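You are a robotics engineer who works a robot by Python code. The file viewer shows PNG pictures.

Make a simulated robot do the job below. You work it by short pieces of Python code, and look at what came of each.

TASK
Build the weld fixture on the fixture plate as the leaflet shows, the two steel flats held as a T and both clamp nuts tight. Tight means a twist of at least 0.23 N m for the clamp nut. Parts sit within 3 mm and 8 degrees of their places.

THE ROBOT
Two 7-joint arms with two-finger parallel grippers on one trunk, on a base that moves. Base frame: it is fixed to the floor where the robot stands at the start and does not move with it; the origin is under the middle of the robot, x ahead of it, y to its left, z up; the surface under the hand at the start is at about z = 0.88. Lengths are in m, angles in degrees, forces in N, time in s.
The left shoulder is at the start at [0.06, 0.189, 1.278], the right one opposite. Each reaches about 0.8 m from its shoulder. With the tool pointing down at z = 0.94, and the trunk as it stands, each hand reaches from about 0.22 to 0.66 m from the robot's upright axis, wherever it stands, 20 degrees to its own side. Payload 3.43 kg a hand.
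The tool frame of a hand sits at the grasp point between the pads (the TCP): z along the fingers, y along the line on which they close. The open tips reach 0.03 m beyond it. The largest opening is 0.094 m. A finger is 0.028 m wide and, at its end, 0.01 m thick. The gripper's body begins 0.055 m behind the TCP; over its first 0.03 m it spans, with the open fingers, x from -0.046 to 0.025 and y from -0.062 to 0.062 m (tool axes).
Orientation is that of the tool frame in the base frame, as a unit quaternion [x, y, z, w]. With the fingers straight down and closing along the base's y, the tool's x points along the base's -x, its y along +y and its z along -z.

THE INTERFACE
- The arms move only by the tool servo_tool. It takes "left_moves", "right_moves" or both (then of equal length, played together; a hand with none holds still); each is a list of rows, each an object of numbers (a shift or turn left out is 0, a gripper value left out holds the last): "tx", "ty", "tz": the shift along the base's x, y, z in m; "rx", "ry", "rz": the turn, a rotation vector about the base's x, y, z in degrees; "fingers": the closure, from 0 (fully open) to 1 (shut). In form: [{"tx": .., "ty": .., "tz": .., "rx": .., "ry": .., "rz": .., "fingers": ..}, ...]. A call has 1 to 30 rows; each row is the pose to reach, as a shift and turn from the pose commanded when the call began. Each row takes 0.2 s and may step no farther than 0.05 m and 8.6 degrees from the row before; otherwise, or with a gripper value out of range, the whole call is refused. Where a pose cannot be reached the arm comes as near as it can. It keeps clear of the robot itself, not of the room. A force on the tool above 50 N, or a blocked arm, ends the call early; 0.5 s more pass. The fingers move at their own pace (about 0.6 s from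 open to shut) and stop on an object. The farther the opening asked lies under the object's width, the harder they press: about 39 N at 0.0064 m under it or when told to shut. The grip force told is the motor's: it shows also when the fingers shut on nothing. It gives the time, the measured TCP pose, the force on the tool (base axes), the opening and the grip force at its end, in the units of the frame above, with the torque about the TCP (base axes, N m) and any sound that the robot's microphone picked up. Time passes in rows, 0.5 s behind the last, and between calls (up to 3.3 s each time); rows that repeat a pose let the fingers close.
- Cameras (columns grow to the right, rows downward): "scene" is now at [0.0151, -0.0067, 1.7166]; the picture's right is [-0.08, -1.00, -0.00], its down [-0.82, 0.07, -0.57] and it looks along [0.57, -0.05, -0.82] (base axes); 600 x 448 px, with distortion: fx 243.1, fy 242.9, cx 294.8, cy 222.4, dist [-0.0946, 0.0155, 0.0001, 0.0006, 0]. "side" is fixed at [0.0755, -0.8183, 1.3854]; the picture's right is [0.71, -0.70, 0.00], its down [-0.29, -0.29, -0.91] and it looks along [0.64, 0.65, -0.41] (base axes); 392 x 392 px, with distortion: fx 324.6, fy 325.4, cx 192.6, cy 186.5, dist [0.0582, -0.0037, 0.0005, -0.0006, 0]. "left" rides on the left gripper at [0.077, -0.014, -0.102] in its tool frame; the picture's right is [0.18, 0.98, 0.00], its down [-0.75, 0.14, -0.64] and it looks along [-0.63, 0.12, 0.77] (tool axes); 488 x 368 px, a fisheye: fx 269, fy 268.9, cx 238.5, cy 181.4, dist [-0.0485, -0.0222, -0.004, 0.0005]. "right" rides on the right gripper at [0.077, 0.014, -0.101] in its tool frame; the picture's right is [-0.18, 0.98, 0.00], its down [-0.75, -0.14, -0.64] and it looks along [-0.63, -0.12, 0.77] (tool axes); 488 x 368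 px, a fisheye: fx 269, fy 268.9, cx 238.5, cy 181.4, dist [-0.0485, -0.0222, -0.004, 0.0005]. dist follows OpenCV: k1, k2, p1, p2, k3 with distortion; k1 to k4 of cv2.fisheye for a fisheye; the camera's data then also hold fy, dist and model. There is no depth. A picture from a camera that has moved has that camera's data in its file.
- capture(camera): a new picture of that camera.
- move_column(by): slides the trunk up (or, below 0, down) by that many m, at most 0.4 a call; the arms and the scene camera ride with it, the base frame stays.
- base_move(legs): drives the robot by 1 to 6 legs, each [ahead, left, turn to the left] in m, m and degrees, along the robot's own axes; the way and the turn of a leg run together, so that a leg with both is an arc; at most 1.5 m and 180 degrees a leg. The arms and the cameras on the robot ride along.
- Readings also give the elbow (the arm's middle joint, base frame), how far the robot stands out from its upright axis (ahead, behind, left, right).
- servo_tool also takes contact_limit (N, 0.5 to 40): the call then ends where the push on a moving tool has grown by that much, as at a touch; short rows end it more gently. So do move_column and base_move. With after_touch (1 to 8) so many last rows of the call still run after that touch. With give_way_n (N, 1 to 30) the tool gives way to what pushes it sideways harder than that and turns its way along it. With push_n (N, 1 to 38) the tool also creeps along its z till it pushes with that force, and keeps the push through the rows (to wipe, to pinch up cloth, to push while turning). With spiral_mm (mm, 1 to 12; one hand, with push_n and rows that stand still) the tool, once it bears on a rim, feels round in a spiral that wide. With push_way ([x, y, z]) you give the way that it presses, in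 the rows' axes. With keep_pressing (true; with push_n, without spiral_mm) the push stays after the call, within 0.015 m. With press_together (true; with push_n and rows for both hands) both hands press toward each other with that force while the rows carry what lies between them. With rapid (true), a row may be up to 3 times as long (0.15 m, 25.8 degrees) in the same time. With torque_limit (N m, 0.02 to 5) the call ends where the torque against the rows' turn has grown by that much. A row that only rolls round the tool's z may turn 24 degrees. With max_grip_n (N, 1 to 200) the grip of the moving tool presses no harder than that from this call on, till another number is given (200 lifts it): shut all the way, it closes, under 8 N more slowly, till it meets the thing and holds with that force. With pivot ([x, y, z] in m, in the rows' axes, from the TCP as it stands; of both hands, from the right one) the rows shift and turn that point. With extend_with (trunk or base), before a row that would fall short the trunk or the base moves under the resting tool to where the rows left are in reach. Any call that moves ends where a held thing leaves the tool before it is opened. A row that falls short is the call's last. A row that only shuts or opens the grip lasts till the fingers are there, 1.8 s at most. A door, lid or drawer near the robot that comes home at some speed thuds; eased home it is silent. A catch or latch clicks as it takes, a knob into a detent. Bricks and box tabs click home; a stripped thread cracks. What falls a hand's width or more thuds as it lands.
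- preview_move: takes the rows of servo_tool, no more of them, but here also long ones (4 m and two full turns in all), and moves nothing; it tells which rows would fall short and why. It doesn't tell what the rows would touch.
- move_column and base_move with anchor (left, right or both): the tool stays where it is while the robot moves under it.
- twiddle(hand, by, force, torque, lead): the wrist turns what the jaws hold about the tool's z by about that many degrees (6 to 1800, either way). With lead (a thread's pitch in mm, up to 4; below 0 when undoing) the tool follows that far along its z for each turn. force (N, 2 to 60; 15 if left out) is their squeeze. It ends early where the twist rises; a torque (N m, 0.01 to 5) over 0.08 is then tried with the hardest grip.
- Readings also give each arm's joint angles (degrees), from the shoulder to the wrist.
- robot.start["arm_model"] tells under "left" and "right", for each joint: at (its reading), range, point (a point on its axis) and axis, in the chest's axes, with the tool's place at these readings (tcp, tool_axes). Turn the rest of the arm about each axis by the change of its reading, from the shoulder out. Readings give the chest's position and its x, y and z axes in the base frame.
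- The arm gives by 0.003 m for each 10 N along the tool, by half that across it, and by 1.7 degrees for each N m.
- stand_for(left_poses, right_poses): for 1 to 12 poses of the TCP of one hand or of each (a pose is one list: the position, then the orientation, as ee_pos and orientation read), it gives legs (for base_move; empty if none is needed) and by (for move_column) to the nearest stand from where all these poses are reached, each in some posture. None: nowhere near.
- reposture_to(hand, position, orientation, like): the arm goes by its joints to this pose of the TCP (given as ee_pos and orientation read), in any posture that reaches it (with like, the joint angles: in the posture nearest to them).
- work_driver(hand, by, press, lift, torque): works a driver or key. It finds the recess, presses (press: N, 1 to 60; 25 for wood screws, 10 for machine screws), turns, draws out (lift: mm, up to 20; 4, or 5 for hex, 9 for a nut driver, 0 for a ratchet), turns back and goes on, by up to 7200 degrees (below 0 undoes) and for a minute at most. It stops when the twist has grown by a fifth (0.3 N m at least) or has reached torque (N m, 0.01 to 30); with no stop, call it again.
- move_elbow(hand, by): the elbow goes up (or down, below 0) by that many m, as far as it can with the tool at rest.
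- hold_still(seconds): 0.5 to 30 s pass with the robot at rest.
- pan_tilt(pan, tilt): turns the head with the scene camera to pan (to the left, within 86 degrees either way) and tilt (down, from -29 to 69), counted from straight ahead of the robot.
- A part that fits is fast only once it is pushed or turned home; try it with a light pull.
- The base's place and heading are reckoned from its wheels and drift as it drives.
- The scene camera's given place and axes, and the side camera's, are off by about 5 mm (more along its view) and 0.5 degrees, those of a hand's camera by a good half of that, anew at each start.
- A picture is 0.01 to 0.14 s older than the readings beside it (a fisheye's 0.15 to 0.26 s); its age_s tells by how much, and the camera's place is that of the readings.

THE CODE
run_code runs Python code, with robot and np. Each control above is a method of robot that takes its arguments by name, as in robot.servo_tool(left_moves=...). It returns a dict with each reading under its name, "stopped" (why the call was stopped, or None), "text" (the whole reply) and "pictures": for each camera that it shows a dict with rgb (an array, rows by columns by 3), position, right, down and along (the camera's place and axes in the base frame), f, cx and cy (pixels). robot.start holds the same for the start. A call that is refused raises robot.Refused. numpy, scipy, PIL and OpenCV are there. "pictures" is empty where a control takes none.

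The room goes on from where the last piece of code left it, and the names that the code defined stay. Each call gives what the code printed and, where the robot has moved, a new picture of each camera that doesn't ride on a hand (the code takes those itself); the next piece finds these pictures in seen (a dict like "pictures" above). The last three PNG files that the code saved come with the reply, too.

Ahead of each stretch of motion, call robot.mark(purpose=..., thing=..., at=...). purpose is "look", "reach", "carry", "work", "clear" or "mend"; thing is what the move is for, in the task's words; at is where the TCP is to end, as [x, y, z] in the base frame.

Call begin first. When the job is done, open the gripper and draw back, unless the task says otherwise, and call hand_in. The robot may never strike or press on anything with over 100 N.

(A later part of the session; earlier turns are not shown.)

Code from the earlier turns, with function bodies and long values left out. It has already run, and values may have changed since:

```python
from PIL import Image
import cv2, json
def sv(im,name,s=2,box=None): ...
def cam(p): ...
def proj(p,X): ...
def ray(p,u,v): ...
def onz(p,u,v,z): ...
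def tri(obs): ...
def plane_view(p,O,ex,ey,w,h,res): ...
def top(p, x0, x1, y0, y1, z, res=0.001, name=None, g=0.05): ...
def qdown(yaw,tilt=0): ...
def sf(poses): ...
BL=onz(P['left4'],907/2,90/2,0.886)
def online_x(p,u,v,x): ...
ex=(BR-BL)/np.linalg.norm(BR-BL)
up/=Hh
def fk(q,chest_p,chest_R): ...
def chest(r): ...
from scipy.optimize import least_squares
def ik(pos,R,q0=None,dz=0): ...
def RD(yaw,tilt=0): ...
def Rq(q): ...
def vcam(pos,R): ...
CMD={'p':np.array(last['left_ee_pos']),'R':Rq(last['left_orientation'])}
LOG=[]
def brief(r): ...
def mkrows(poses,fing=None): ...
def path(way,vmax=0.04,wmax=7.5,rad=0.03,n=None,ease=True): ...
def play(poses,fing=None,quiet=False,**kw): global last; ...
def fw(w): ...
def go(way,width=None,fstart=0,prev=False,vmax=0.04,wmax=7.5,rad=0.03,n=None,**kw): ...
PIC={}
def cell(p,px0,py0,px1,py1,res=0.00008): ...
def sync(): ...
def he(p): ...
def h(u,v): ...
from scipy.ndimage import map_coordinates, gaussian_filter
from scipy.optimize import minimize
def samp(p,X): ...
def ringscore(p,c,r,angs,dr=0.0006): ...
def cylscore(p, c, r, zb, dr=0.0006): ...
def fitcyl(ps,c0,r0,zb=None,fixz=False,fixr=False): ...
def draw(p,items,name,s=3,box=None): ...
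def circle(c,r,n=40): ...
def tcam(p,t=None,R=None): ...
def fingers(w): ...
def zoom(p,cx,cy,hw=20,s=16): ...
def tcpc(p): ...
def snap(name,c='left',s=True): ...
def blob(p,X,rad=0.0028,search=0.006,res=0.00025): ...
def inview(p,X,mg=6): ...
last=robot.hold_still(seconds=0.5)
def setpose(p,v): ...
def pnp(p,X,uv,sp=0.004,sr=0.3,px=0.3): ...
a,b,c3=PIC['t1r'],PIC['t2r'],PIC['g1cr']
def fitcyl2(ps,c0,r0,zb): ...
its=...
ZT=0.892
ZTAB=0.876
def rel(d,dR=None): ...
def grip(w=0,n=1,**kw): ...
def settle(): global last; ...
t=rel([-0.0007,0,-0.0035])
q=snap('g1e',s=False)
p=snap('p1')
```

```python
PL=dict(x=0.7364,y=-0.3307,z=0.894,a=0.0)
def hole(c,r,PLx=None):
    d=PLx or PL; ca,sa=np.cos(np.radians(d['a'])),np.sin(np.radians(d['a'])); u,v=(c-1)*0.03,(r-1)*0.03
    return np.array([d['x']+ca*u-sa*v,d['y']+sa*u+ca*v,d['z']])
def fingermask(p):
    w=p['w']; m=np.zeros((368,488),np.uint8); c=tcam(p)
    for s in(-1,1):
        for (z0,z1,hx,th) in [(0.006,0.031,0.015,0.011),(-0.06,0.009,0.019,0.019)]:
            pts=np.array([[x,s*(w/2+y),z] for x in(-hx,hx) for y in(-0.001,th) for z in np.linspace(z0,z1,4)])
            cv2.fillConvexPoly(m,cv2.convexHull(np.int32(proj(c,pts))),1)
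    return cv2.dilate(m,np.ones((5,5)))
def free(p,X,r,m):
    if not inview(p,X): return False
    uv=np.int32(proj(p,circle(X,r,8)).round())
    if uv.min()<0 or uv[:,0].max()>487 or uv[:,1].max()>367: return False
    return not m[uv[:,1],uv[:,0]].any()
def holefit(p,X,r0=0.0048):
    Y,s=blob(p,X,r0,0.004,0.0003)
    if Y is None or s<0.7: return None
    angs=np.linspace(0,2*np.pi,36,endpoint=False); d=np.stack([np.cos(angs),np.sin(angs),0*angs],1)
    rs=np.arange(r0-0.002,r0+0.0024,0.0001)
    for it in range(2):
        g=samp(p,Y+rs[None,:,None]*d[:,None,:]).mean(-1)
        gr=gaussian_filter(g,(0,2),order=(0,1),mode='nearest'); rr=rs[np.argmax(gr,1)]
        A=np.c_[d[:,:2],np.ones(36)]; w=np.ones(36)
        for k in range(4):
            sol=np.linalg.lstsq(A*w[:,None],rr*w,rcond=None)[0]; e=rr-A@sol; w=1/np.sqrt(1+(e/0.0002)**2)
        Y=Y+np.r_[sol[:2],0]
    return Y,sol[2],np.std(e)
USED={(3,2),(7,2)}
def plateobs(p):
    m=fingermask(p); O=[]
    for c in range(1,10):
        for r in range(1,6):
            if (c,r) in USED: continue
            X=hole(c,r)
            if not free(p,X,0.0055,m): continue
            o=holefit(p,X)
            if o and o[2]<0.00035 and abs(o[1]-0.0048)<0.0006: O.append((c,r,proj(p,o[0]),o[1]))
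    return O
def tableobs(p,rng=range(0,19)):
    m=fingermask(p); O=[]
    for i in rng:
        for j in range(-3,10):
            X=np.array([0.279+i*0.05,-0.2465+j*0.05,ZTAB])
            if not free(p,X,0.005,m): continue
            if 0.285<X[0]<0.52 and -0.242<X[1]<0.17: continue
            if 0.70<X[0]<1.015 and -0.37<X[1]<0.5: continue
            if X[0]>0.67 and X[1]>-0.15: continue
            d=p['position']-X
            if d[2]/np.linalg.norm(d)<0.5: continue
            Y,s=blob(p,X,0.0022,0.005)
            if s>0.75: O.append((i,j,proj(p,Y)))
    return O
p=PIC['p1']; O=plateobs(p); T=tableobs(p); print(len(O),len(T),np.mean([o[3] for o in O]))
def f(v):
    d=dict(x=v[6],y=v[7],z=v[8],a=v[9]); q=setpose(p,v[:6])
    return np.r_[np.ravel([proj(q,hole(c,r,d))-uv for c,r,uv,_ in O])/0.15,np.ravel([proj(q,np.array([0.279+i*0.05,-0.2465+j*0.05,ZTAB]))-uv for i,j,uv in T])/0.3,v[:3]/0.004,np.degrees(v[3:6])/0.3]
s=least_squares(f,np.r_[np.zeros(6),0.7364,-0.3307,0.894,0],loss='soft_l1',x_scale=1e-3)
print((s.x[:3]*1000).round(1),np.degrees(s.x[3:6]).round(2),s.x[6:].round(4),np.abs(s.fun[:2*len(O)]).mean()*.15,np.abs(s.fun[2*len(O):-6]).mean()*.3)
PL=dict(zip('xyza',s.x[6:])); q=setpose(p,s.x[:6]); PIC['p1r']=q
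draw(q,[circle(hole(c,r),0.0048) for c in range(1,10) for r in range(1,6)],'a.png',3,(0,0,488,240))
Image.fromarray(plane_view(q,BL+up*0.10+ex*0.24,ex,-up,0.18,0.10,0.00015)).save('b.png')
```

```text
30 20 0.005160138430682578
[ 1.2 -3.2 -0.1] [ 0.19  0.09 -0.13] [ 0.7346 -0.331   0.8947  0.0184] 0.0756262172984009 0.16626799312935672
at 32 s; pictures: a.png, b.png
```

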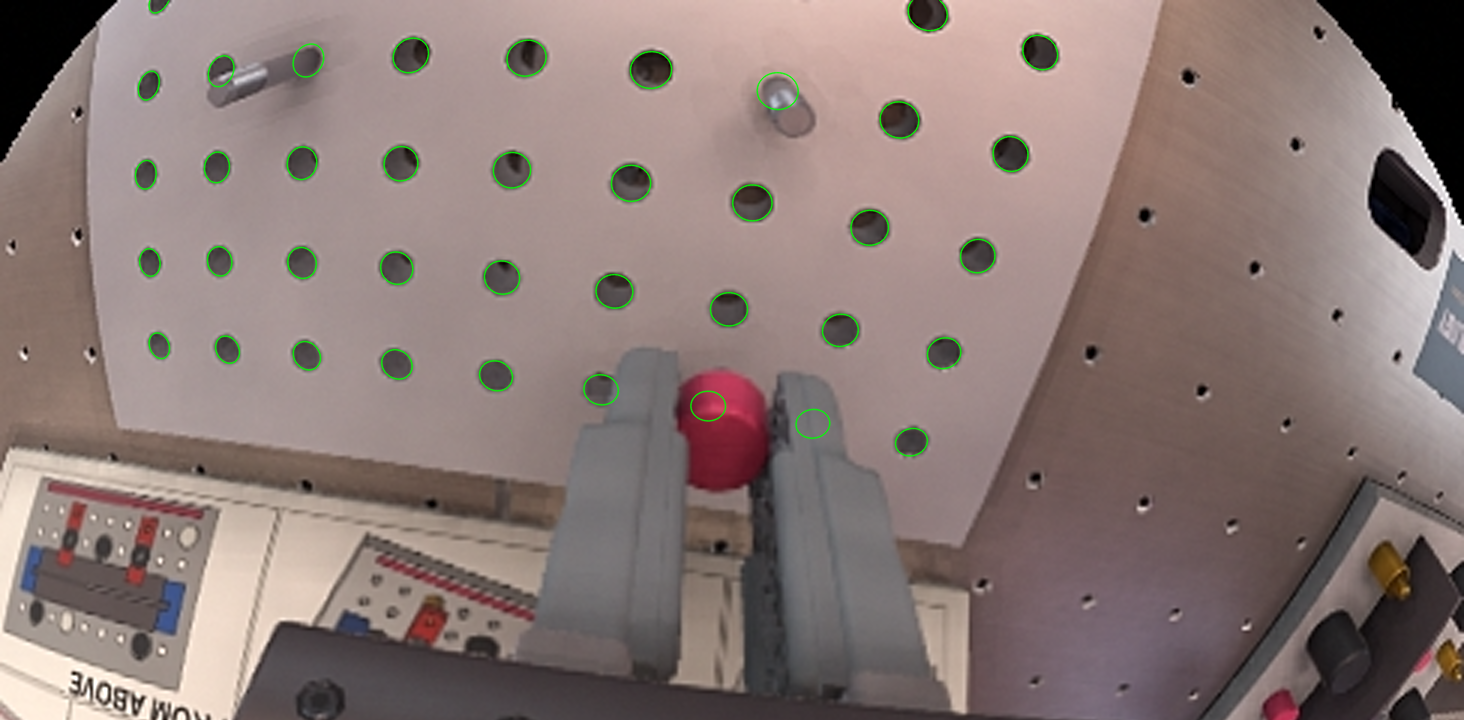

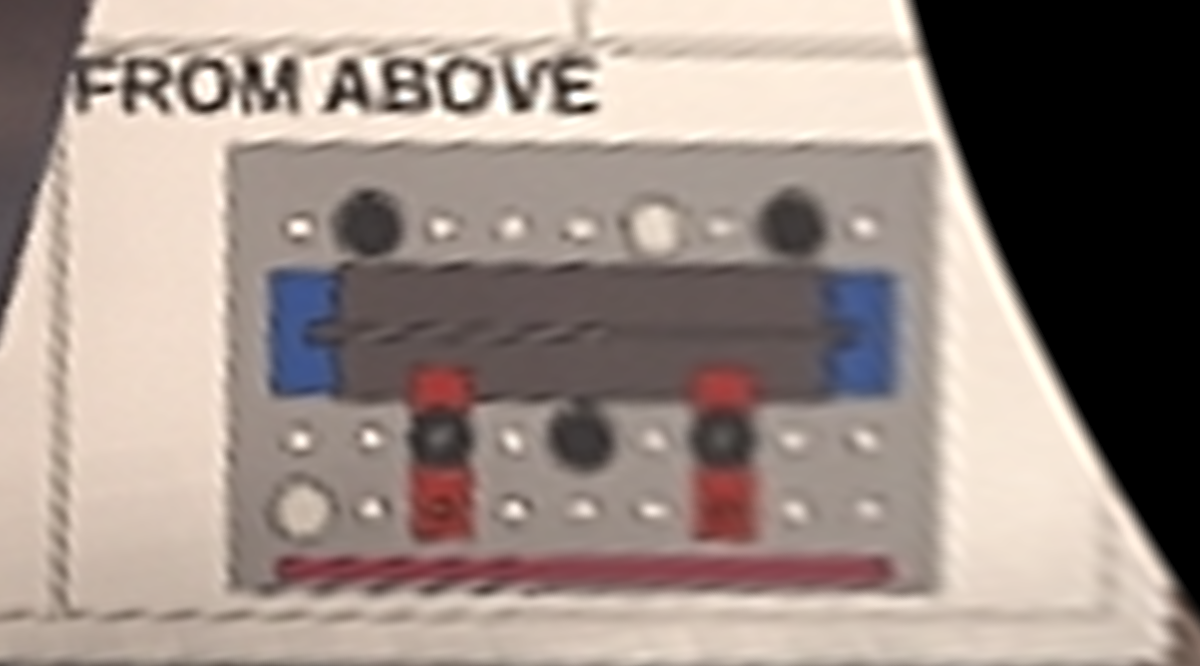

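```python
def locate(name,side,verbose=True):
    """picture, refined against the hole grids; the commanded pose is re-based on the map"""
    p=snap(name,s=False); return refine(name,side,verbose)
BIAS={}
def refine(name,side,verbose=True):
    p=PIC[name]; q=setpose(p,BIAS.get(side,np.zeros(6)))
    for it in range(2):
        O=plateobs(q) if side=='plate' else []; T=tableobs(q)+(trayobs(q) if side=='tray' else [])
        X=[hole(c,r) for c,r,_,_ in O]+[np.array([0.279+i*0.05,-0.2465+j*0.05,ZTAB]) if j is not None else i for i,j,_ in T]
        uv=np.array([o[2] for o in O]+[t[2] for t in T]); wt=np.array([0.15]*len(O)+[0.35]*len(T))[:,None]; X=np.array(X)
        b0=BIAS.get(side,np.zeros(6))
        f=lambda v:np.r_[((proj(setpose(p,v),X)-uv)/wt).ravel(),(v[:3]-b0[:3])/0.002,np.degrees(v[3:]-b0[3:])/0.25]
        s=least_squares(f,b0,loss='soft_l1',x_scale=1e-3); q=setpose(p,s.x)
    q['tc'],q['Rc']=tcpc(q); PIC[name+'r']=q; BIAS[side]=s.x
    CMD['p'],CMD['R']=q['tc'].copy(),q['Rc']
    if verbose: print(name,'n',len(O),len(T),'d',(s.x[:3]*1000).round(1),np.degrees(s.x[3:]).round(2),'res %.2f'%np.median(np.linalg.norm(proj(q,X)-uv,axis=1)),'TCP',q['tc'].round(4),'map-read',((q['tc']-p['tcp'])*1000).round(1),'z',q['Rc'].apply([0,0,1]).round(3))
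    return q
def trayobs(q): return []
def inhand(q,ztop,r,hgt,x0=0.0,fixr=True):
    """cylinder along the tool's z, top at tool z=ztop; fits x,y in the tool frame from the arcs that the fingers leave free"""
    c=tcam(q); angs=np.r_[np.linspace(-0.9,0.9,16),np.pi+np.linspace(-0.9,0.9,16)]
    def sc(v,dr):
        rr=r+(0 if fixr else v[2]*1e-3)
        return -(ringscore(c,np.array([x0+v[0]*1e-3,v[1]*1e-3,ztop]),rr,angs[16:],dr)+ringscore(c,np.array([x0+v[0]*1e-3,v[1]*1e-3,ztop+hgt]),rr,angs[:16],dr))
    v=np.zeros(3)
    for dr in (0.0015,0.0008,0.0005): v=minimize(sc,v,args=(dr,),method='Nelder-Mead',options=dict(initial_simplex=v+np.vstack([np.zeros(3),np.eye(3)*0.7]),xatol=0.02,fatol=1e-3)).x
    return np.array([x0+v[0]*1e-3,v[1]*1e-3,ztop]),r+(0 if fixr else v[2]*1e-3)
BIAS['tray']=np.array([0.0025,-0.001,0,0,0,0]); BIAS['plate']=s.x[:6]
g=refine('g1d','tray'); print('rest in tool at the grasp',(g['Rc'].inv().apply(np.array([0.3203,-0.2111,0.9055])-g['tc'])*1000).round(1))
q=refine('p1','plate')
c,r_=inhand(q,0.0195,0.0092,0.0135,fixr=False); print(c.round(4),r_)
def seatpose(Xbase,foot_tool,R,dz=0):  # TCP so that the foot point (tool frame) is at Xbase+dz
    return (np.array(Xbase)+[0,0,dz]-R.apply(foot_tool),R)
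foot=c+[0,0,0.0135]
go([seatpose(hole(3,4),foot,RD(90),0.014)],vmax=0.025); settle()
q=locate('p2','plate')
print('foot-hole',((q['tc']+q['Rc'].apply(foot)-hole(3,4))*1000).round(1))
draw(q,[circle(hole(c_,r),0.005) for c_ in range(1,10) for r in range(1,6)]+[circle(q['tc']+q['Rc'].apply(foot),0.0092),circle(q['tc']+q['Rc'].apply(c),0.0092)],'a.png',4,(100,20,400,220));
```

```text
g1d n 0 6 d [ 1.5 -0.9  0.6] [ 0.02  0.01 -0.07] res 0.14 TCP [ 0.3208 -0.2108  0.9259] map-read [ 3.  -1.   0.6] z [-0.001 -0.004 -1.   ]
rest in tool at the grasp [ 0.2  0.5 20.4]
p1 n 30 20 d [ 1.1 -3.3 -0.1] [ 0.2   0.08 -0.13] res 0.15 TCP [ 0.7982 -0.2449  0.9883] map-read [ 0.5 -3.3 -0.1] z [ 0.002  0.006 -1.   ]
[0.0003 0.0003 0.0195] 0.009005305278109358
t 33.1 pos [0.7934, -0.2372, 0.9418] yaw 90.2 z [ 0.    -0.003 -1.   ] F [0.2, -0.4, 0.6] M [0.04, -0.04, -0.03] w 0.0175 g 39.0 stop None
  >> left joints allow a turn about the tool's z of: [220.0, -130.0]
p2 n 25 11 d [ 1.4 -3.8 -0.5] [ 0.16  0.11 -0.05] res 0.11 TCP [ 0.7945 -0.2405  0.9422] map-read [ 1.  -3.4  0.2] z [-0.001  0.003 -1.   ]
foot-hole [-0.4  0.3 14.6]
at 34 s; pictures: scene, side, a.png
```

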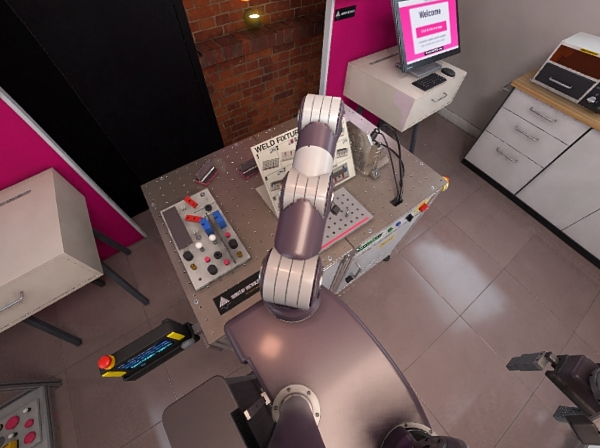

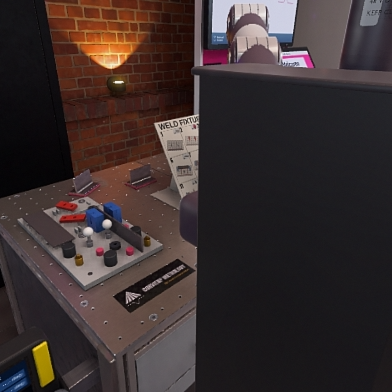

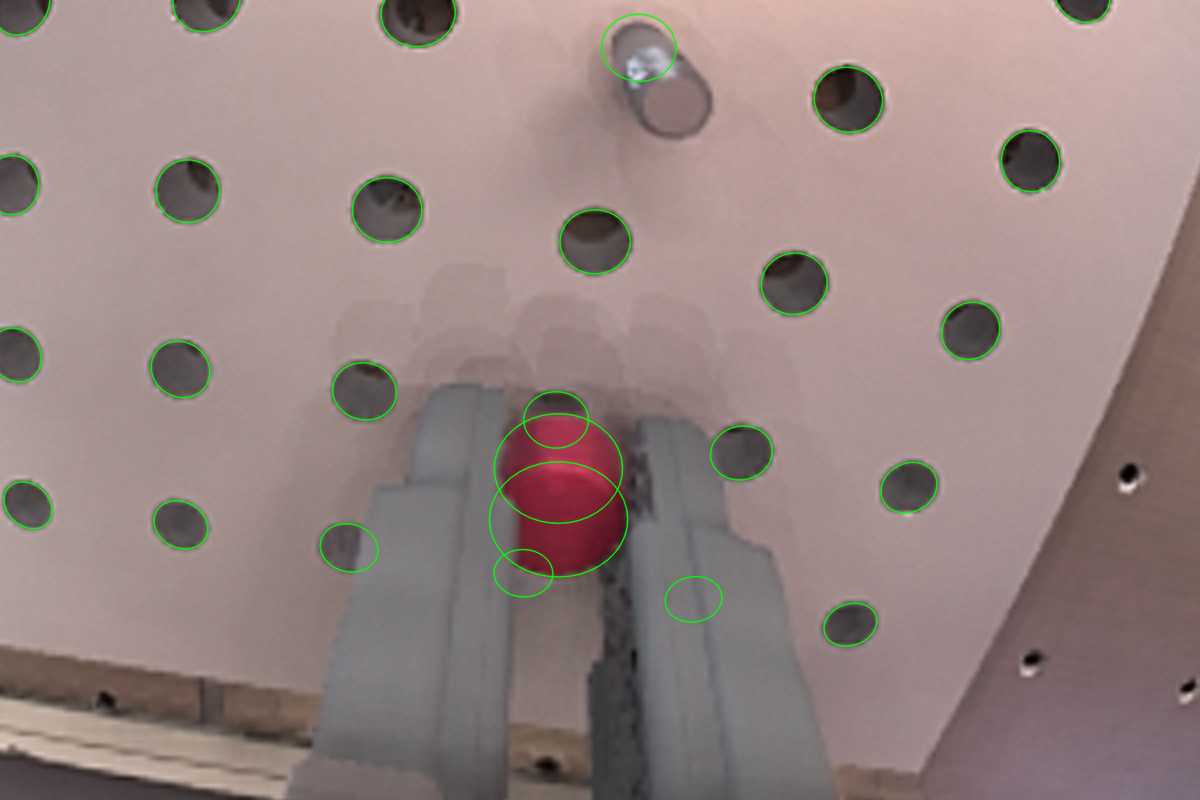

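```python
def lower(d,depth,lim=8,step=0.004):
    n=int(np.ceil(depth/step)); d=np.array(d,float)
    return play([rel([d[0],d[1],-depth*(i+1)/n]) for i in range(n)],contact_limit=lim)
z0=last['left_ee_pos'][2]
r=lower([0.0004,-0.0003],0.0175)
print('sank',z0-r['left_ee_pos'][2])
settle(); brief(last)
q=locate('p3','plate')
print('foot-hole',((q['tc']+q['Rc'].apply(foot)-hole(3,4))*1000).round(1))
draw(q,[circle(hole(3,4),0.0092),circle(hole(3,4)+[0,0,0.0135],0.0092)],'a.png',5,(160,60,330,220));
```

```text
t 35.3 pos [0.7944, -0.2383, 0.9275] yaw 90.2 z [-0.001 -0.004 -1.   ] F [1.2, -2.3, 0.9] M [-0.07, 0.05, 0.0] w 0.0175 g 39.3 stop stopped in row 5 (left hand): the force on the tool changed by as much as was asked; the commanded pose now lies on the row's line, as far along as the tool got
  >> left joints allow a turn about the tool's z of: [220.0, -130.0]
  >> stopped in row 5 (left hand): the force on the tool changed by as much as was asked; the commanded pose now lies on the row's line, as far along as the tool got
sank 0.014499999999999957
t 35.8 pos [0.7944, -0.2383, 0.9275] yaw 90.2 z [-0.001 -0.004 -1.   ] F [-1.1, -2.8, 0.6] M [-0.11, -0.05, 0.03] w 0.0175 g 39.2 stop None
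p3 n 25 9 d [ 1.5 -4.5 -1.1] [ 0.19  0.09 -0.13] res 0.09 TCP [ 0.7954 -0.2407  0.9282] map-read [ 1.  -2.4  0.7] z [-0.002 -0.001 -1.   ]
foot-hole [ 0.4 -0.   0.5]
at 36 s; pictures: scene, side, a.png
```

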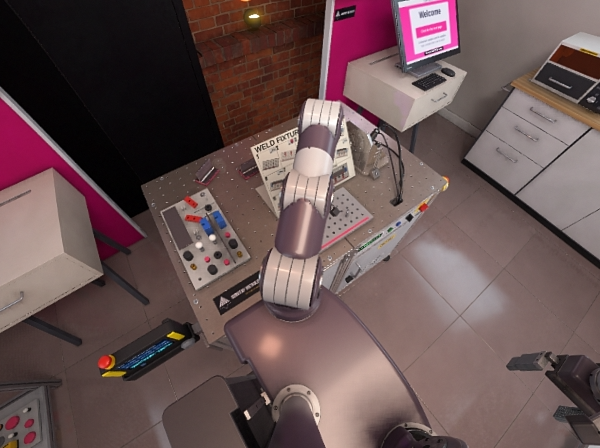

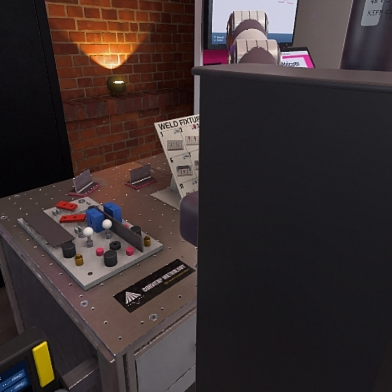

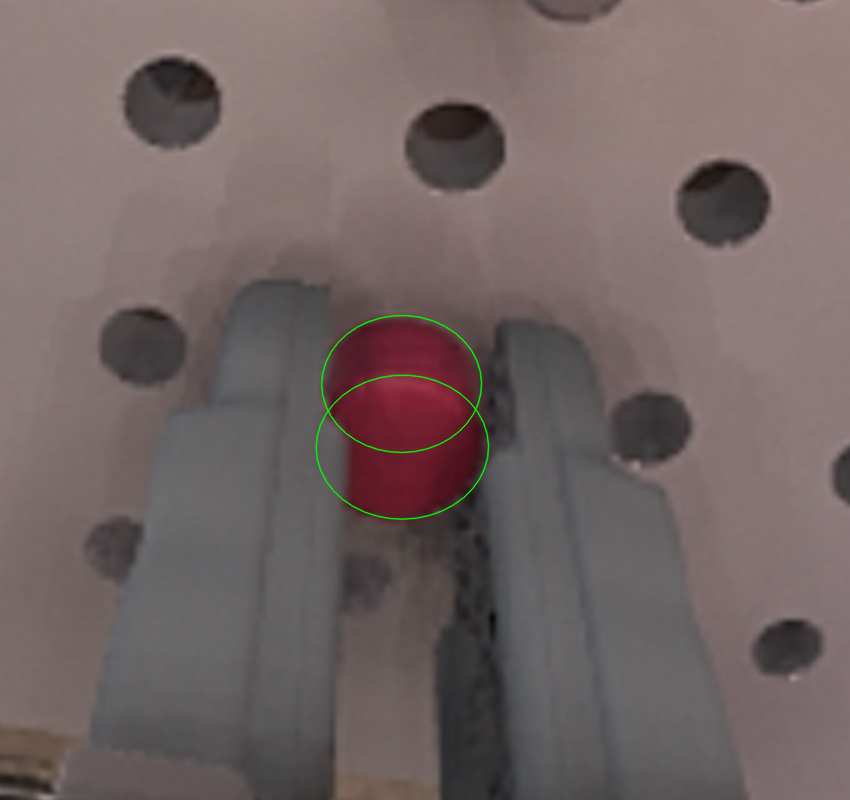

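```python
OFF={'plate':np.array([0.001,-0.0033,0.0]),'tray':np.array([0.0028,-0.001,0.0003])}; SIDE=['plate']
def to_side(s):
    CMD['p']=CMD['p']+OFF[s]-OFF[SIDE[0]]; SIDE[0]=s
def TP(i,j): return np.array([0.3203+0.0539*i,-0.2111+0.0501*j,ZT])
EMPTY=[(0,0)]
def trayobs(q):
    m=fingermask(q); O=[]
    for (i,j) in EMPTY:
        X=TP(i,j)
        if not free(q,X,0.006,m): continue
        o=holefit(q,X,0.005)
        if o and o[2]<0.0003 and abs(o[1]-0.005)<0.0006: O.append((X,None,proj(q,o[0])))
    return O
def release_to(wopen,lift,way,wnext=None,vmax=0.045,rad=0.03,side=None,**kw):
    """open in place, then rise and flow on along way"""
    grip(wopen)
    if side: to_side(side)
    w=[rel([0,0,lift])]+way
    poses=path(w,vmax,7.5,rad); 
    k=next((i for i,(p_,_) in enumerate(poses) if p_[2]>CMD['p'][2]+lift*0.8),len(poses)-1)+1
    fing=[fw(wopen) if (i<k or wnext is None) else fw(wnext) for i in range(len(poses))]
    while len(poses)>30:
        r=play(poses[:30],fing[:30],**kw); poses=poses[30:]; fing=fing[30:]
        if r['stopped']: return r
    return play(poses,fing,**kw)
USED.add((3,4))
X=TP(2,0)
robot.mark(purpose="clear",thing="pink rest button",at=[0.795,-0.24,0.99]); grip(0.030)
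robot.mark(purpose="reach",thing="second pink rest button",at=[X[0],X[1],0.925])
to_side('tray')
go([rel([0,0,0.07]),([0.56,-0.225,1.01],RD(25)),([X[0],X[1],0.998],RD(0)),([X[0],X[1],0.975],RD(0))],vmax=0.045,rad=0.04)
settle(); q=locate('t3','tray')
c,r_,s_=fitcyl([q],X+[0,0,0.0135],0.0092,ZT,fixz=True,fixr=True); print(((c-X)*1000).round(1))
draw(q,[circle(c,r_),circle(np.r_[c[:2],ZT],r_)],'a.png',2.5,(0,0,488,260));
```

```text
t 36.6 pos [0.7931, -0.2361, 0.9278] yaw 90.2 z [ 0.    -0.006 -1.   ] F [0.2, -0.8, -1.1] M [0.01, 0.04, -0.01] w 0.0303 g 0.0 stop None
  >> left joints allow a turn about the tool's z of: [220.0, -130.0]
t 41.0 pos [0.4226, -0.2096, 0.9739] yaw 0.3 z [ 0.002 -0.002 -1.   ] F [0.5, 0.6, 0.4] M [-0.01, -0.03, -0.04] w 0.0303 g 0.1 stop None
  >> left joints allow a turn about the tool's z of: [220.0, -280.0]
t3 n 0 9 d [-0.6  0.   1.4] [ 0.16 -0.   -0.06] res 0.17 TCP [ 0.4224 -0.2086  0.9754] map-read [-0.4  0.7  1.5] z [ 0.001 -0.001 -1.   ]
[ 0.2  0.1 13.5]
at 42 s; pictures: scene, side, a.png
```

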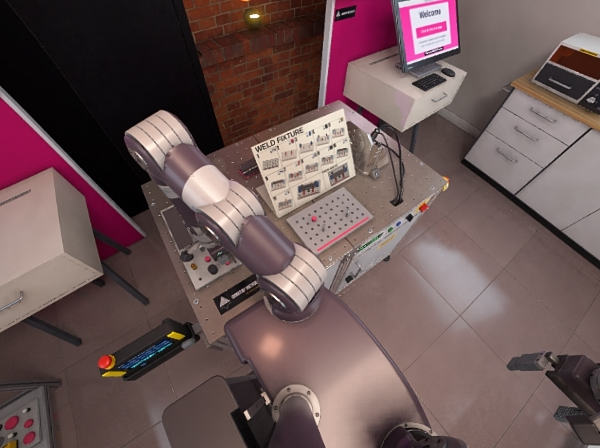

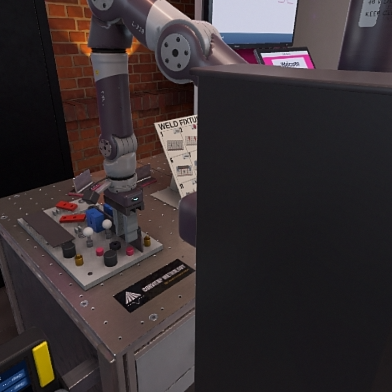

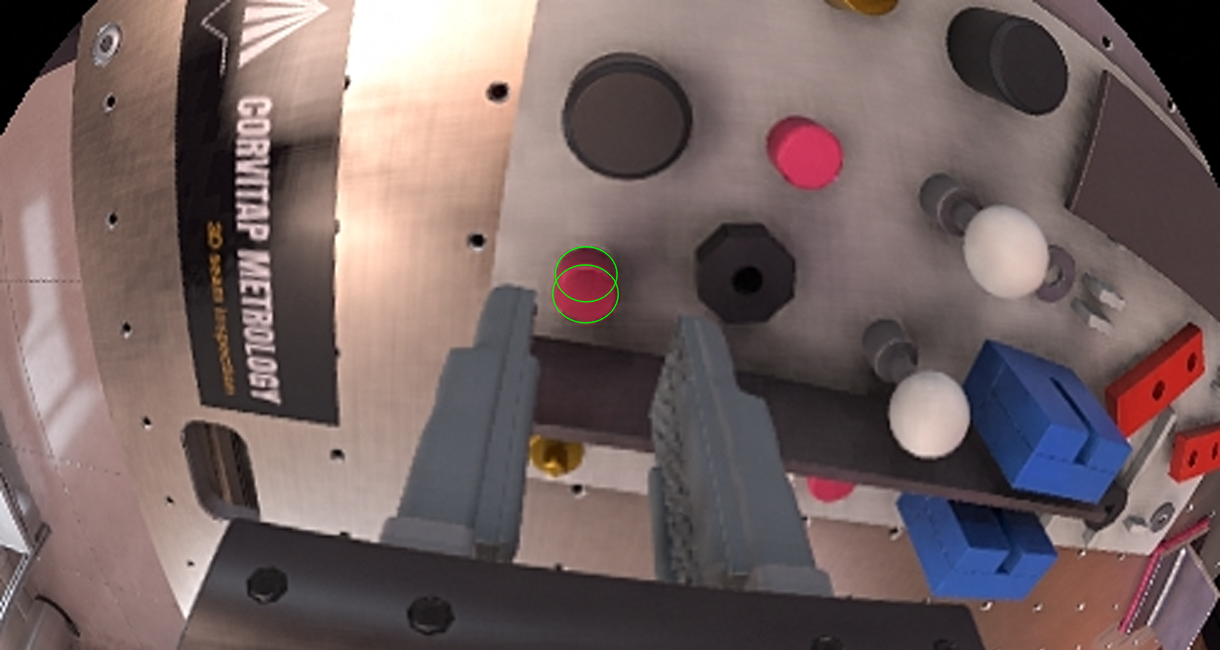

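```python
def descend(tgt,wopen=None,vmax=0.022,**kw):
    p0=CMD['p']; t=np.array(tgt[0]); mid=np.r_[t[:2],p0[2]+(t[2]-p0[2])*0.35]
    return go([(mid,tgt[1]),tgt],width=wopen,vmax=vmax,rad=0.01,**kw)
def held_from(name,Xtop,side='tray'):
    p0,R0=CMD['p'].copy(),CMD['R']
    g=locate(name,side); CMD['p'],CMD['R']=p0,R0
    return g['Rc'].inv().apply(np.array(Xtop)-g['tc'])
def carry(way,lift=0.03,side='plate',vmax=0.045,rad=0.03,**kw):
    first=[rel([0,0,z]) for z in (0.005,0.014)]
    keep=(CMD['p'].copy(),CMD['R']); CMD['p']=first[-1][0].copy()
    dO=OFF[side]-OFF[SIDE[0]]
    poses=path([(keep[0]+[0,0,lift],keep[1])]+[(np.array(w[0])-dO,w[1]) for w in way],vmax,7.5,rad); CMD['p']=keep[0]
    poses=first+poses
    while len(poses)>30:
        r=play(poses[:30],**kw); poses=poses[30:]
        if r['stopped']: return r
    r=play(poses,**kw); to_side(side); return r
descend(([c[0],c[1],ZT+0.0328],RD(0)),0.027)
grip(0); 
top_t=held_from('g2',c); print('top in tool',(top_t*1000).round(1))
H=hole(3,3); robot.mark(purpose="carry",thing="second pink rest button",at=[H[0],H[1],0.928])
foot=np.array([top_t[0],0.0003,top_t[2]+0.0135]); tp=seatpose(H,foot,RD(90),0.015)
carry([([0.56,-0.23,1.012],RD(45)),([tp[0][0],tp[0][1]+0.003,1.0],RD(90)),tp],lift=0.085)
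settle(); q=locate('p4','plate'); EMPTY.append((2,0))
c,r_=inhand(q,top_t[2],0.0092,0.0135,fixr=False); print(c.round(4),r_); foot=c+[0,0,0.0135]
e=q['tc']+q['Rc'].apply(foot)-H; print('foot-hole',(e*1000).round(1))
draw(q,[circle(H,0.005),circle(q['tc']+q['Rc'].apply(foot),0.0092),circle(q['tc']+q['Rc'].apply(c),0.0092)],'a.png',4,(100,20,400,220));
```

```text
t 42.7 pos [0.4291, -0.2117, 0.9253] yaw -0.1 z [-0.002  0.    -1.   ] F [-0.9, 1.1, 2.1] M [0.04, -0.04, 0.03] w 0.0276 g 0.3 stop None
  >> left joints allow a turn about the tool's z of: [60.0, -280.0]
t 43.2 pos [0.4292, -0.2114, 0.9253] yaw -0.2 z [-0.002  0.002 -1.   ] F [0.3, 1.7, 3.9] M [0.04, 0.05, 0.05] w 0.0173 g 38.8 stop None
  >> left joints allow a turn about the tool's z of: [60.0, -280.0]
g2 n 0 3 d [ 0.2 -0.8  2. ] [ 0.11 -0.02 -0.04] res 0.05 TCP [ 0.429  -0.2106  0.9257] map-read [-0.2  0.8  0.4] z [-0.001  0.003 -1.   ]
top in tool [ 0.8 -0.5 20.2]
t 48.1 pos [0.7969, -0.2678, 0.9433] yaw 89.8 z [-0.    -0.006 -1.   ] F [-0.3, -0.1, -0.3] M [-0.04, -0.02, -0.01] w 0.0173 g 39.2 stop None
  >> left joints allow a turn about the tool's z of: [220.0, -120.0]
p4 n 31 11 d [ 1.2 -3.8 -1. ] [ 0.13  0.09 -0.06] res 0.11 TCP [ 0.7993 -0.2711  0.9427] map-read [ 2.5 -3.3 -0.6] z [-0.003 -0.002 -1.   ]
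[0.0008 0.0008 0.0202] 0.009063223675991742
foot-hole [ 3.8 -1.  14.3]
at 49 s; pictures: scene, side, a.png
```

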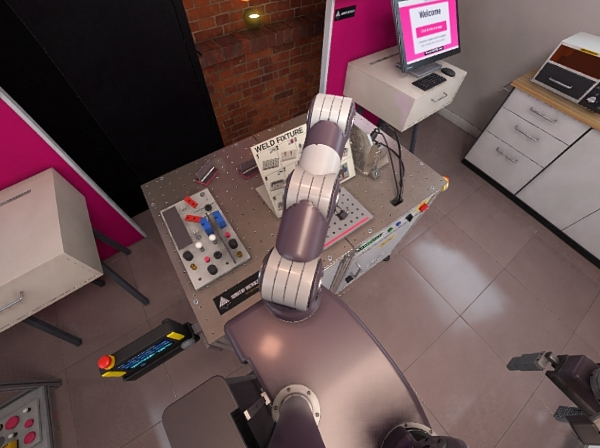

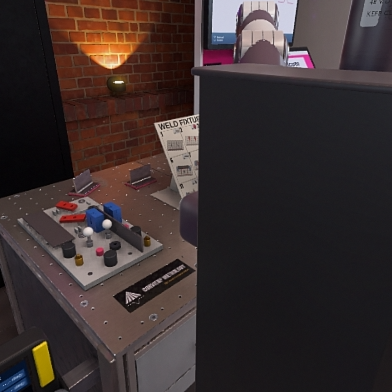

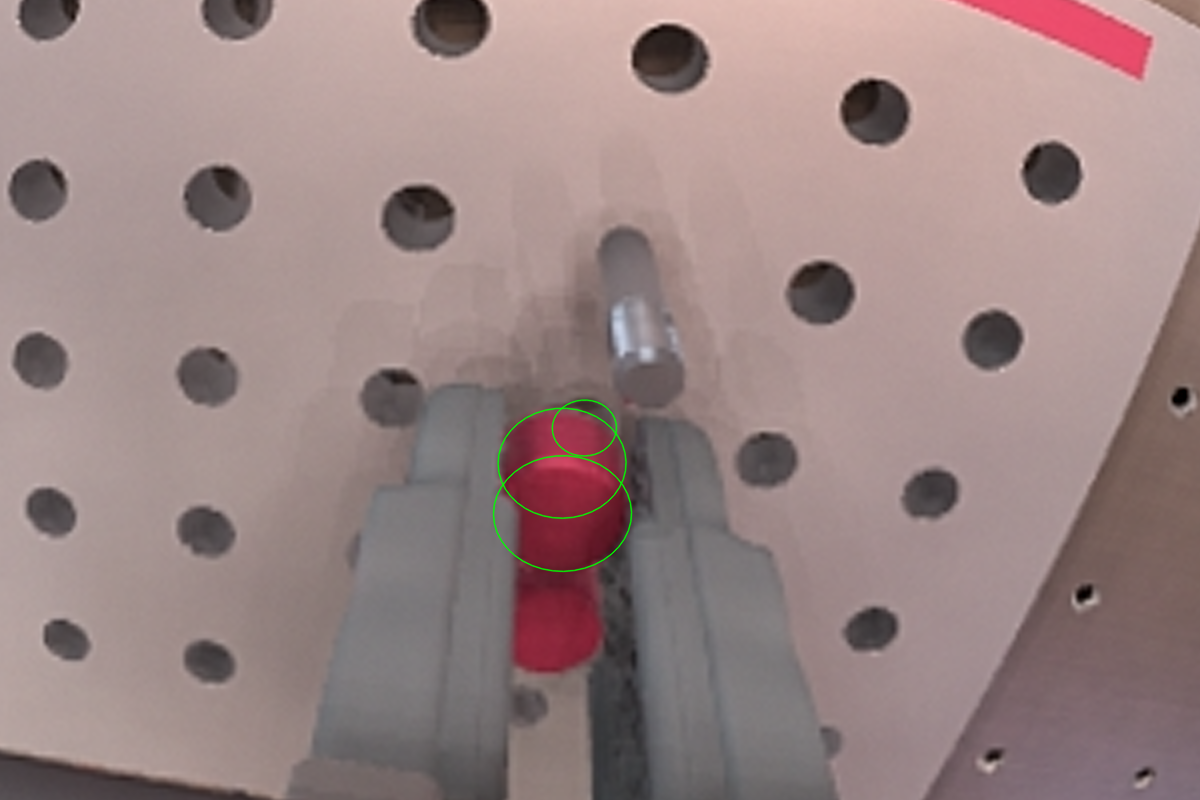

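```python
OFFS={('plate',90):np.array([0.0013,-0.0033,-0.0002]),('tray',90):np.array([0.0028,-0.001,0.0003]),('tray',0):np.array([-0.0003,0.0007,0.001])}
CUR=[OFFS[('plate',90)].copy()]
def yawof(R): xx=R.apply([1,0,0]); return np.degrees(np.arctan2(-xx[1],-xx[0]))
def offfor(side,yaw):
    ks=[k for k in OFFS if k[0]==side]; return OFFS[min(ks,key=lambda k:abs((k[1]-yaw+180)%360-180))]
def to_side(s,yaw=None):
    o=offfor(s,yawof(CMD['R']) if yaw is None else yaw); CMD['p']=CMD['p']+o-CUR[0]; CUR[0]=o.copy(); SIDE[0]=s
def locate(name,side,verbose=True):
    p=snap(name,s=False); key=(side,int(round(yawof(p['R'])/45)*45))
    if key in BIAS: BIAS[side]=BIAS[key]
    q=refine(name,side,verbose); BIAS[key]=BIAS[side]
    o=q['tc']-p['tcp']; OFFS[key]=0.5*(OFFS[key]+o) if key in OFFS else o; CUR[0]=OFFS[key].copy(); SIDE[0]=side
    return q
BIAS[('tray',0)]=BIAS['tray']; BIAS[('tray',90)]=np.array([0.002,-0.001,0,0,0,0]); BIAS[('plate',90)]=BIAS['plate']
def carry(way,lift=0.03,side='plate',vmax=0.045,rad=0.03,**kw):
    first=[rel([0,0,z]) for z in (0.005,0.014)]
    keep=(CMD['p'].copy(),CMD['R']); CMD['p']=first[-1][0].copy()
    dO=offfor(side,yawof(way[-1][1]))-CUR[0]
    poses=path([(keep[0]+[0,0,lift],keep[1])]+[(np.array(w[0])-dO,w[1]) for w in way],vmax,7.5,rad); CMD['p']=keep[0]
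    poses=first+poses
    while len(poses)>30:
        r=play(poses[:30],**kw); poses=poses[30:]
        if r['stopped']: return r
    r=play(poses,**kw); to_side(side); return r
def held_from(name,Xtop,side='tray'):
    p0,R0=CMD['p'].copy(),CMD['R']; c0=CUR[0].copy()
    g=locate(name,side); CMD['p'],CMD['R']=p0,R0; CUR[0]=c0
    return g['Rc'].inv().apply(np.array(Xtop)-g['tc'])
def insert(e,extra=0.003,lim=8,step=0.004,R=None):
    """e = foot - seat"""
    d=-np.r_[e[:2],0]; depth=e[2]+extra; poses=[]; R=CMD['R'] if R is None else R
    if np.linalg.norm(d)>0.0008: poses.append((CMD['p']+d,R))
    n=int(np.ceil(depth/step)); poses+=[(CMD['p']+d+[0,0,-depth*(i+1)/n],R) for i in range(n)]
    z0=last['left_ee_pos'][2]; r=play(poses,contact_limit=lim,quiet=True)
    print('insert: sank %.1f of %.1f'%((z0-r['left_ee_pos'][2])*1000,e[2]*1000),'F',r['left_contact_force'],'M',r['left_moment'],'stopped',bool(r['stopped']),[l for l in r['text'].split('\n') if 'sound' in l or 'heard' in l])
    CMD['p']=CMD['p']+CUR[0] if r['stopped'] else CMD['p']
    return z0-r['left_ee_pos'][2]-e[2]
insert(e)
q=locate('p5','plate'); print('foot-hole',((q['tc']+q['Rc'].apply(foot)-H)*1000).round(1))
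draw(q,[circle(H,0.0092),circle(H+[0,0,0.0135],0.0092)],'a.png',5,(160,60,330,220));
```

```text
insert: sank 16.2 of 14.3 F [0.9, -1.2, 4.8] M [-0.04, -0.04, 0.01] stopped False []
p5 n 28 9 d [ 2.3 -4.2 -1.4] [ 0.18  0.15 -0.09] res 0.11 TCP [ 0.7951 -0.2701  0.9278] map-read [ 1.8 -2.8  0.7] z [-0.001  0.003 -1.   ]
foot-hole [-0.3  0.2 -0.6]
at 50 s; pictures: scene, side, a.png
```

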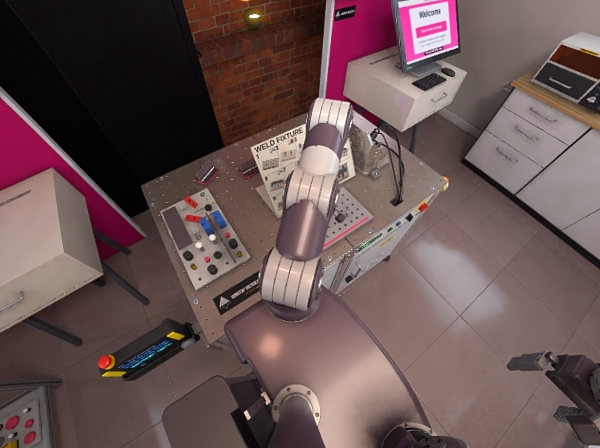

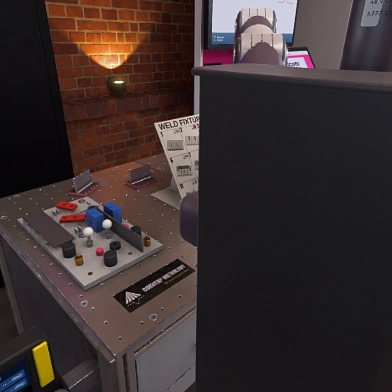

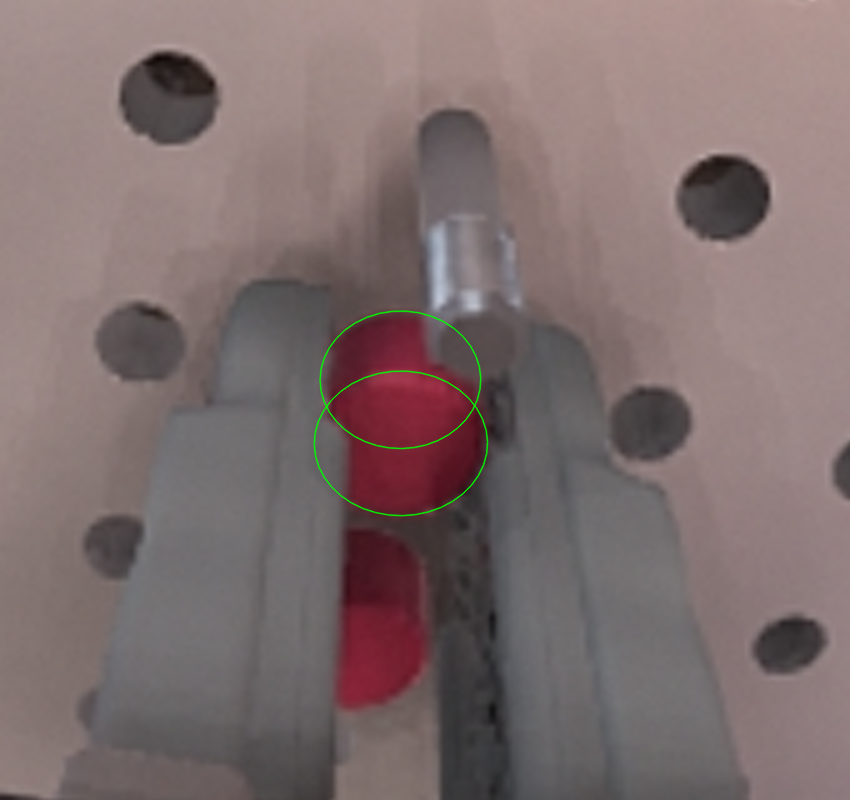

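```python
def gridimg(im,u0,v0,res,step=0.005,su=1,sv_=1):
    im=im.copy(); Hh_,Ww=im.shape[:2]
    for k in range(-400,400):
        x=k*step; u=int(round((x-u0)*su/res))
        if 0<=u<Ww:
            cv2.line(im,(u,0),(u,12 if k%2==0 else 6),(0,255,0))
            if k%2==0: cv2.putText(im,'%g'%round(x*1000),(u-12,24),0,0.38,(0,255,0))
        v=int(round((x-v0)*sv_/res))
        if 0<=v<Hh_:
            cv2.line(im,(0,v),(12 if k%2==0 else 6,v),(0,255,0))
            if k%2==0: cv2.putText(im,'%g'%round(x*1000),(14,v+4),0,0.38,(0,255,0))
    return im
c_=tcam(PIC['t3'])
ims=[gridimg(plane_view(c_,[x,-0.05,-0.06],[0,1,0],[0,0,1],0.1,0.1,0.00015),-0.05,-0.06,0.00015) for x in (0.014,0.018)]
Image.fromarray(np.hstack(ims)).save('a.png'); print(PIC['t3']['w'])
def ballfit(ps,c0,r0):
    c0=np.array(c0,float)
    def sc(v,dr):
        c=c0+v[:3]*1e-3; r=r0+v[3]*1e-3; tot=0
        for p in ps:
            d=p['position']-c; L=np.linalg.norm(d); d/=L; e1=np.cross(d,[0,0,1.]); e1/=np.linalg.norm(e1); e2=np.cross(d,e1)
            an=np.linspace(0,2*np.pi,48,endpoint=False); u=np.cos(an)[:,None]*e1+np.sin(an)[:,None]*e2; rr=r/np.sqrt(1-(r/L)**2)
            tot+=np.mean(np.sqrt(np.linalg.norm(samp(p,c+u*(rr-dr))-samp(p,c+u*(rr+dr)),axis=1)))
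        return -tot
    v=np.zeros(4)
    for dr in (0.002,0.001,0.0005): v=minimize(sc,v,args=(dr,),method='Nelder-Mead',options=dict(initial_simplex=v+np.vstack([np.zeros(4),np.eye(4)]),xatol=0.02,fatol=1e-3)).x
    return c0+v[:3]*1e-3,r0+v[3]*1e-3
for pa,pb in [((541,308),(1005,250)),((437,292),(930,414))]:
    X,_=tri([(PIC['t1r'],*h(*pa)),(PIC['t3r'],pb[0]/2.5-.3,pb[1]/2.5-.3)]); print(X.round(4),ballfit([PIC['t1r'],PIC['t3r']],X,0.0125))
```

```text
0.0303
[ 0.3741 -0.1102  0.9332] (array([ 0.37395701, -0.11074275,  0.93462377]), np.float64(0.012255903306603602))
[ 0.4281 -0.1106  0.9345] (array([ 0.42796308, -0.11060755,  0.93482587]), np.float64(0.012424216453675741))
at 50 s; pictures: a.png
```

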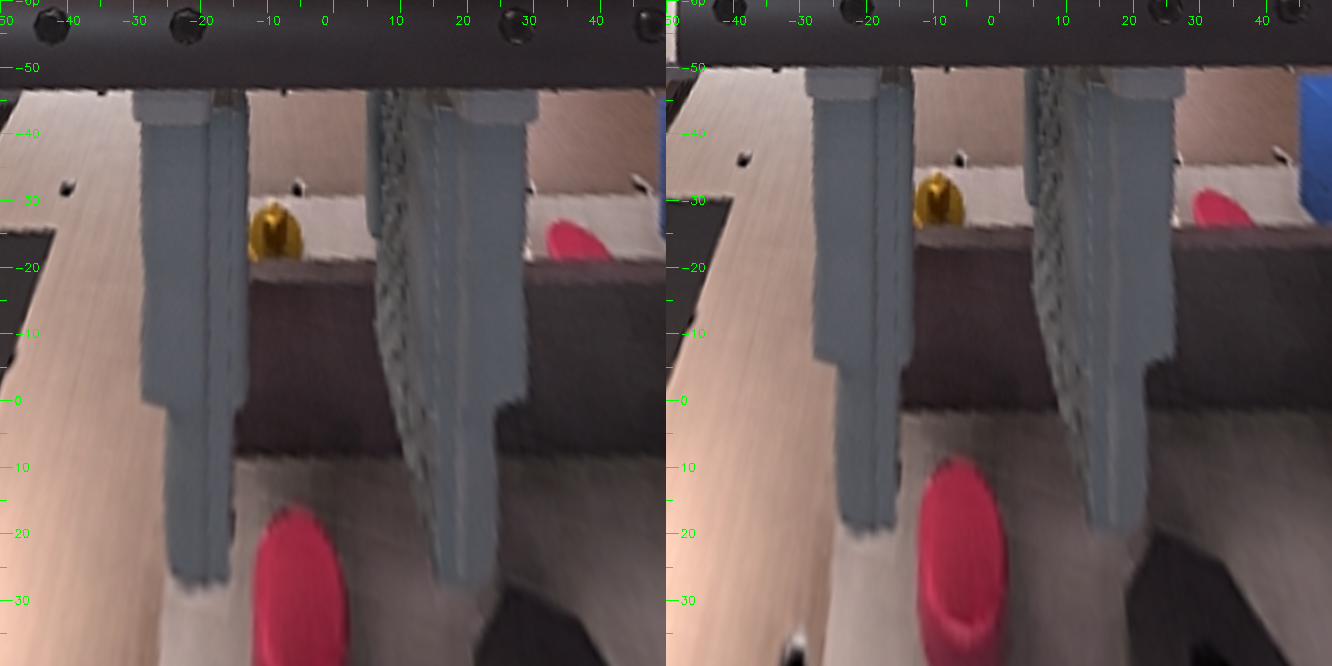

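```python
def leave(thing,wopen):
    robot.mark(purpose="clear",thing=thing,at=[float(CMD['p'][0]),float(CMD['p'][1]),1.0]); grip(wopen,quiet=True)
def fetch(thing,X,yaw,zg,zh=0.975,lift=0.07,wnext=None,zc=1.012,tilt=0):
    robot.mark(purpose="reach",thing=thing,at=[float(X[0]),float(X[1]),float(zg)])
    y0=yawof(CMD['R']); to_side('tray',yaw)
    way=[rel([0,0,lift]),([0.58,(CMD['p'][1]+X[1])/2-0.02 if X[1]>-0.1 else (CMD['p'][1]+X[1])/2,zc],RD(yaw+(y0-yaw)*0.35,tilt*.5)),([X[0],X[1],max(zc-0.012,zh+0.02)],RD(yaw,tilt)),([X[0],X[1],zh],RD(yaw,tilt))]
    poses=path(way,0.045,7.5,0.04); fing=None
    if wnext is not None: fing=[None if i<4 else fw(wnext) for i in range(len(poses))]
    while len(poses)>30:
        play(poses[:30],fing and fing[:30]); poses=poses[30:]; fing=fing and fing[30:]
    r=play(poses,fing); settle()
def cylhover(name,X,hgt,r):
    q=locate(name,'tray')
    c,r_,s_=fitcyl([q],X+[0,0,hgt],r,ZT,fixz=True,fixr=True); print('part-grid',((c-X)*1000).round(1),'hand-part',((q['tc']-c)*1000).round(1))
    draw(q,[circle(c,r_),circle(np.r_[c[:2],ZT],r_)],'a.png',2.5,(0,0,488,260)); return c
USED.add((3,3))
leave("second pink rest button",0.029)
X=TP(1,1); fetch("third pink rest button",X,0,0.926)
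c=cylhover('t4',X,0.0135,0.0092)
```

```text
t 55.9 pos [0.3731, -0.1629, 0.9706] yaw 0.0 z [ 0.002 -0.002 -1.   ] F [0.1, -0.3, 0.0] M [0.01, -0.03, 0.04] w 0.0294 g 0.0 stop None
  >> left joints allow a turn about the tool's z of: [60.0, -280.0]
t4 n 0 11 d [ 0.8 -0.4  0. ] [ 0.02 -0.18 -0.12] res 0.20 TCP [ 0.3735 -0.1614  0.9702] map-read [ 0.4  1.6 -0.4] z [ 0.004 -0.002 -1.   ]
part-grid [-0.2  0.3 13.5] hand-part [-0.4 -0.6 64.7]
at 56 s; pictures: scene, side, a.png
```

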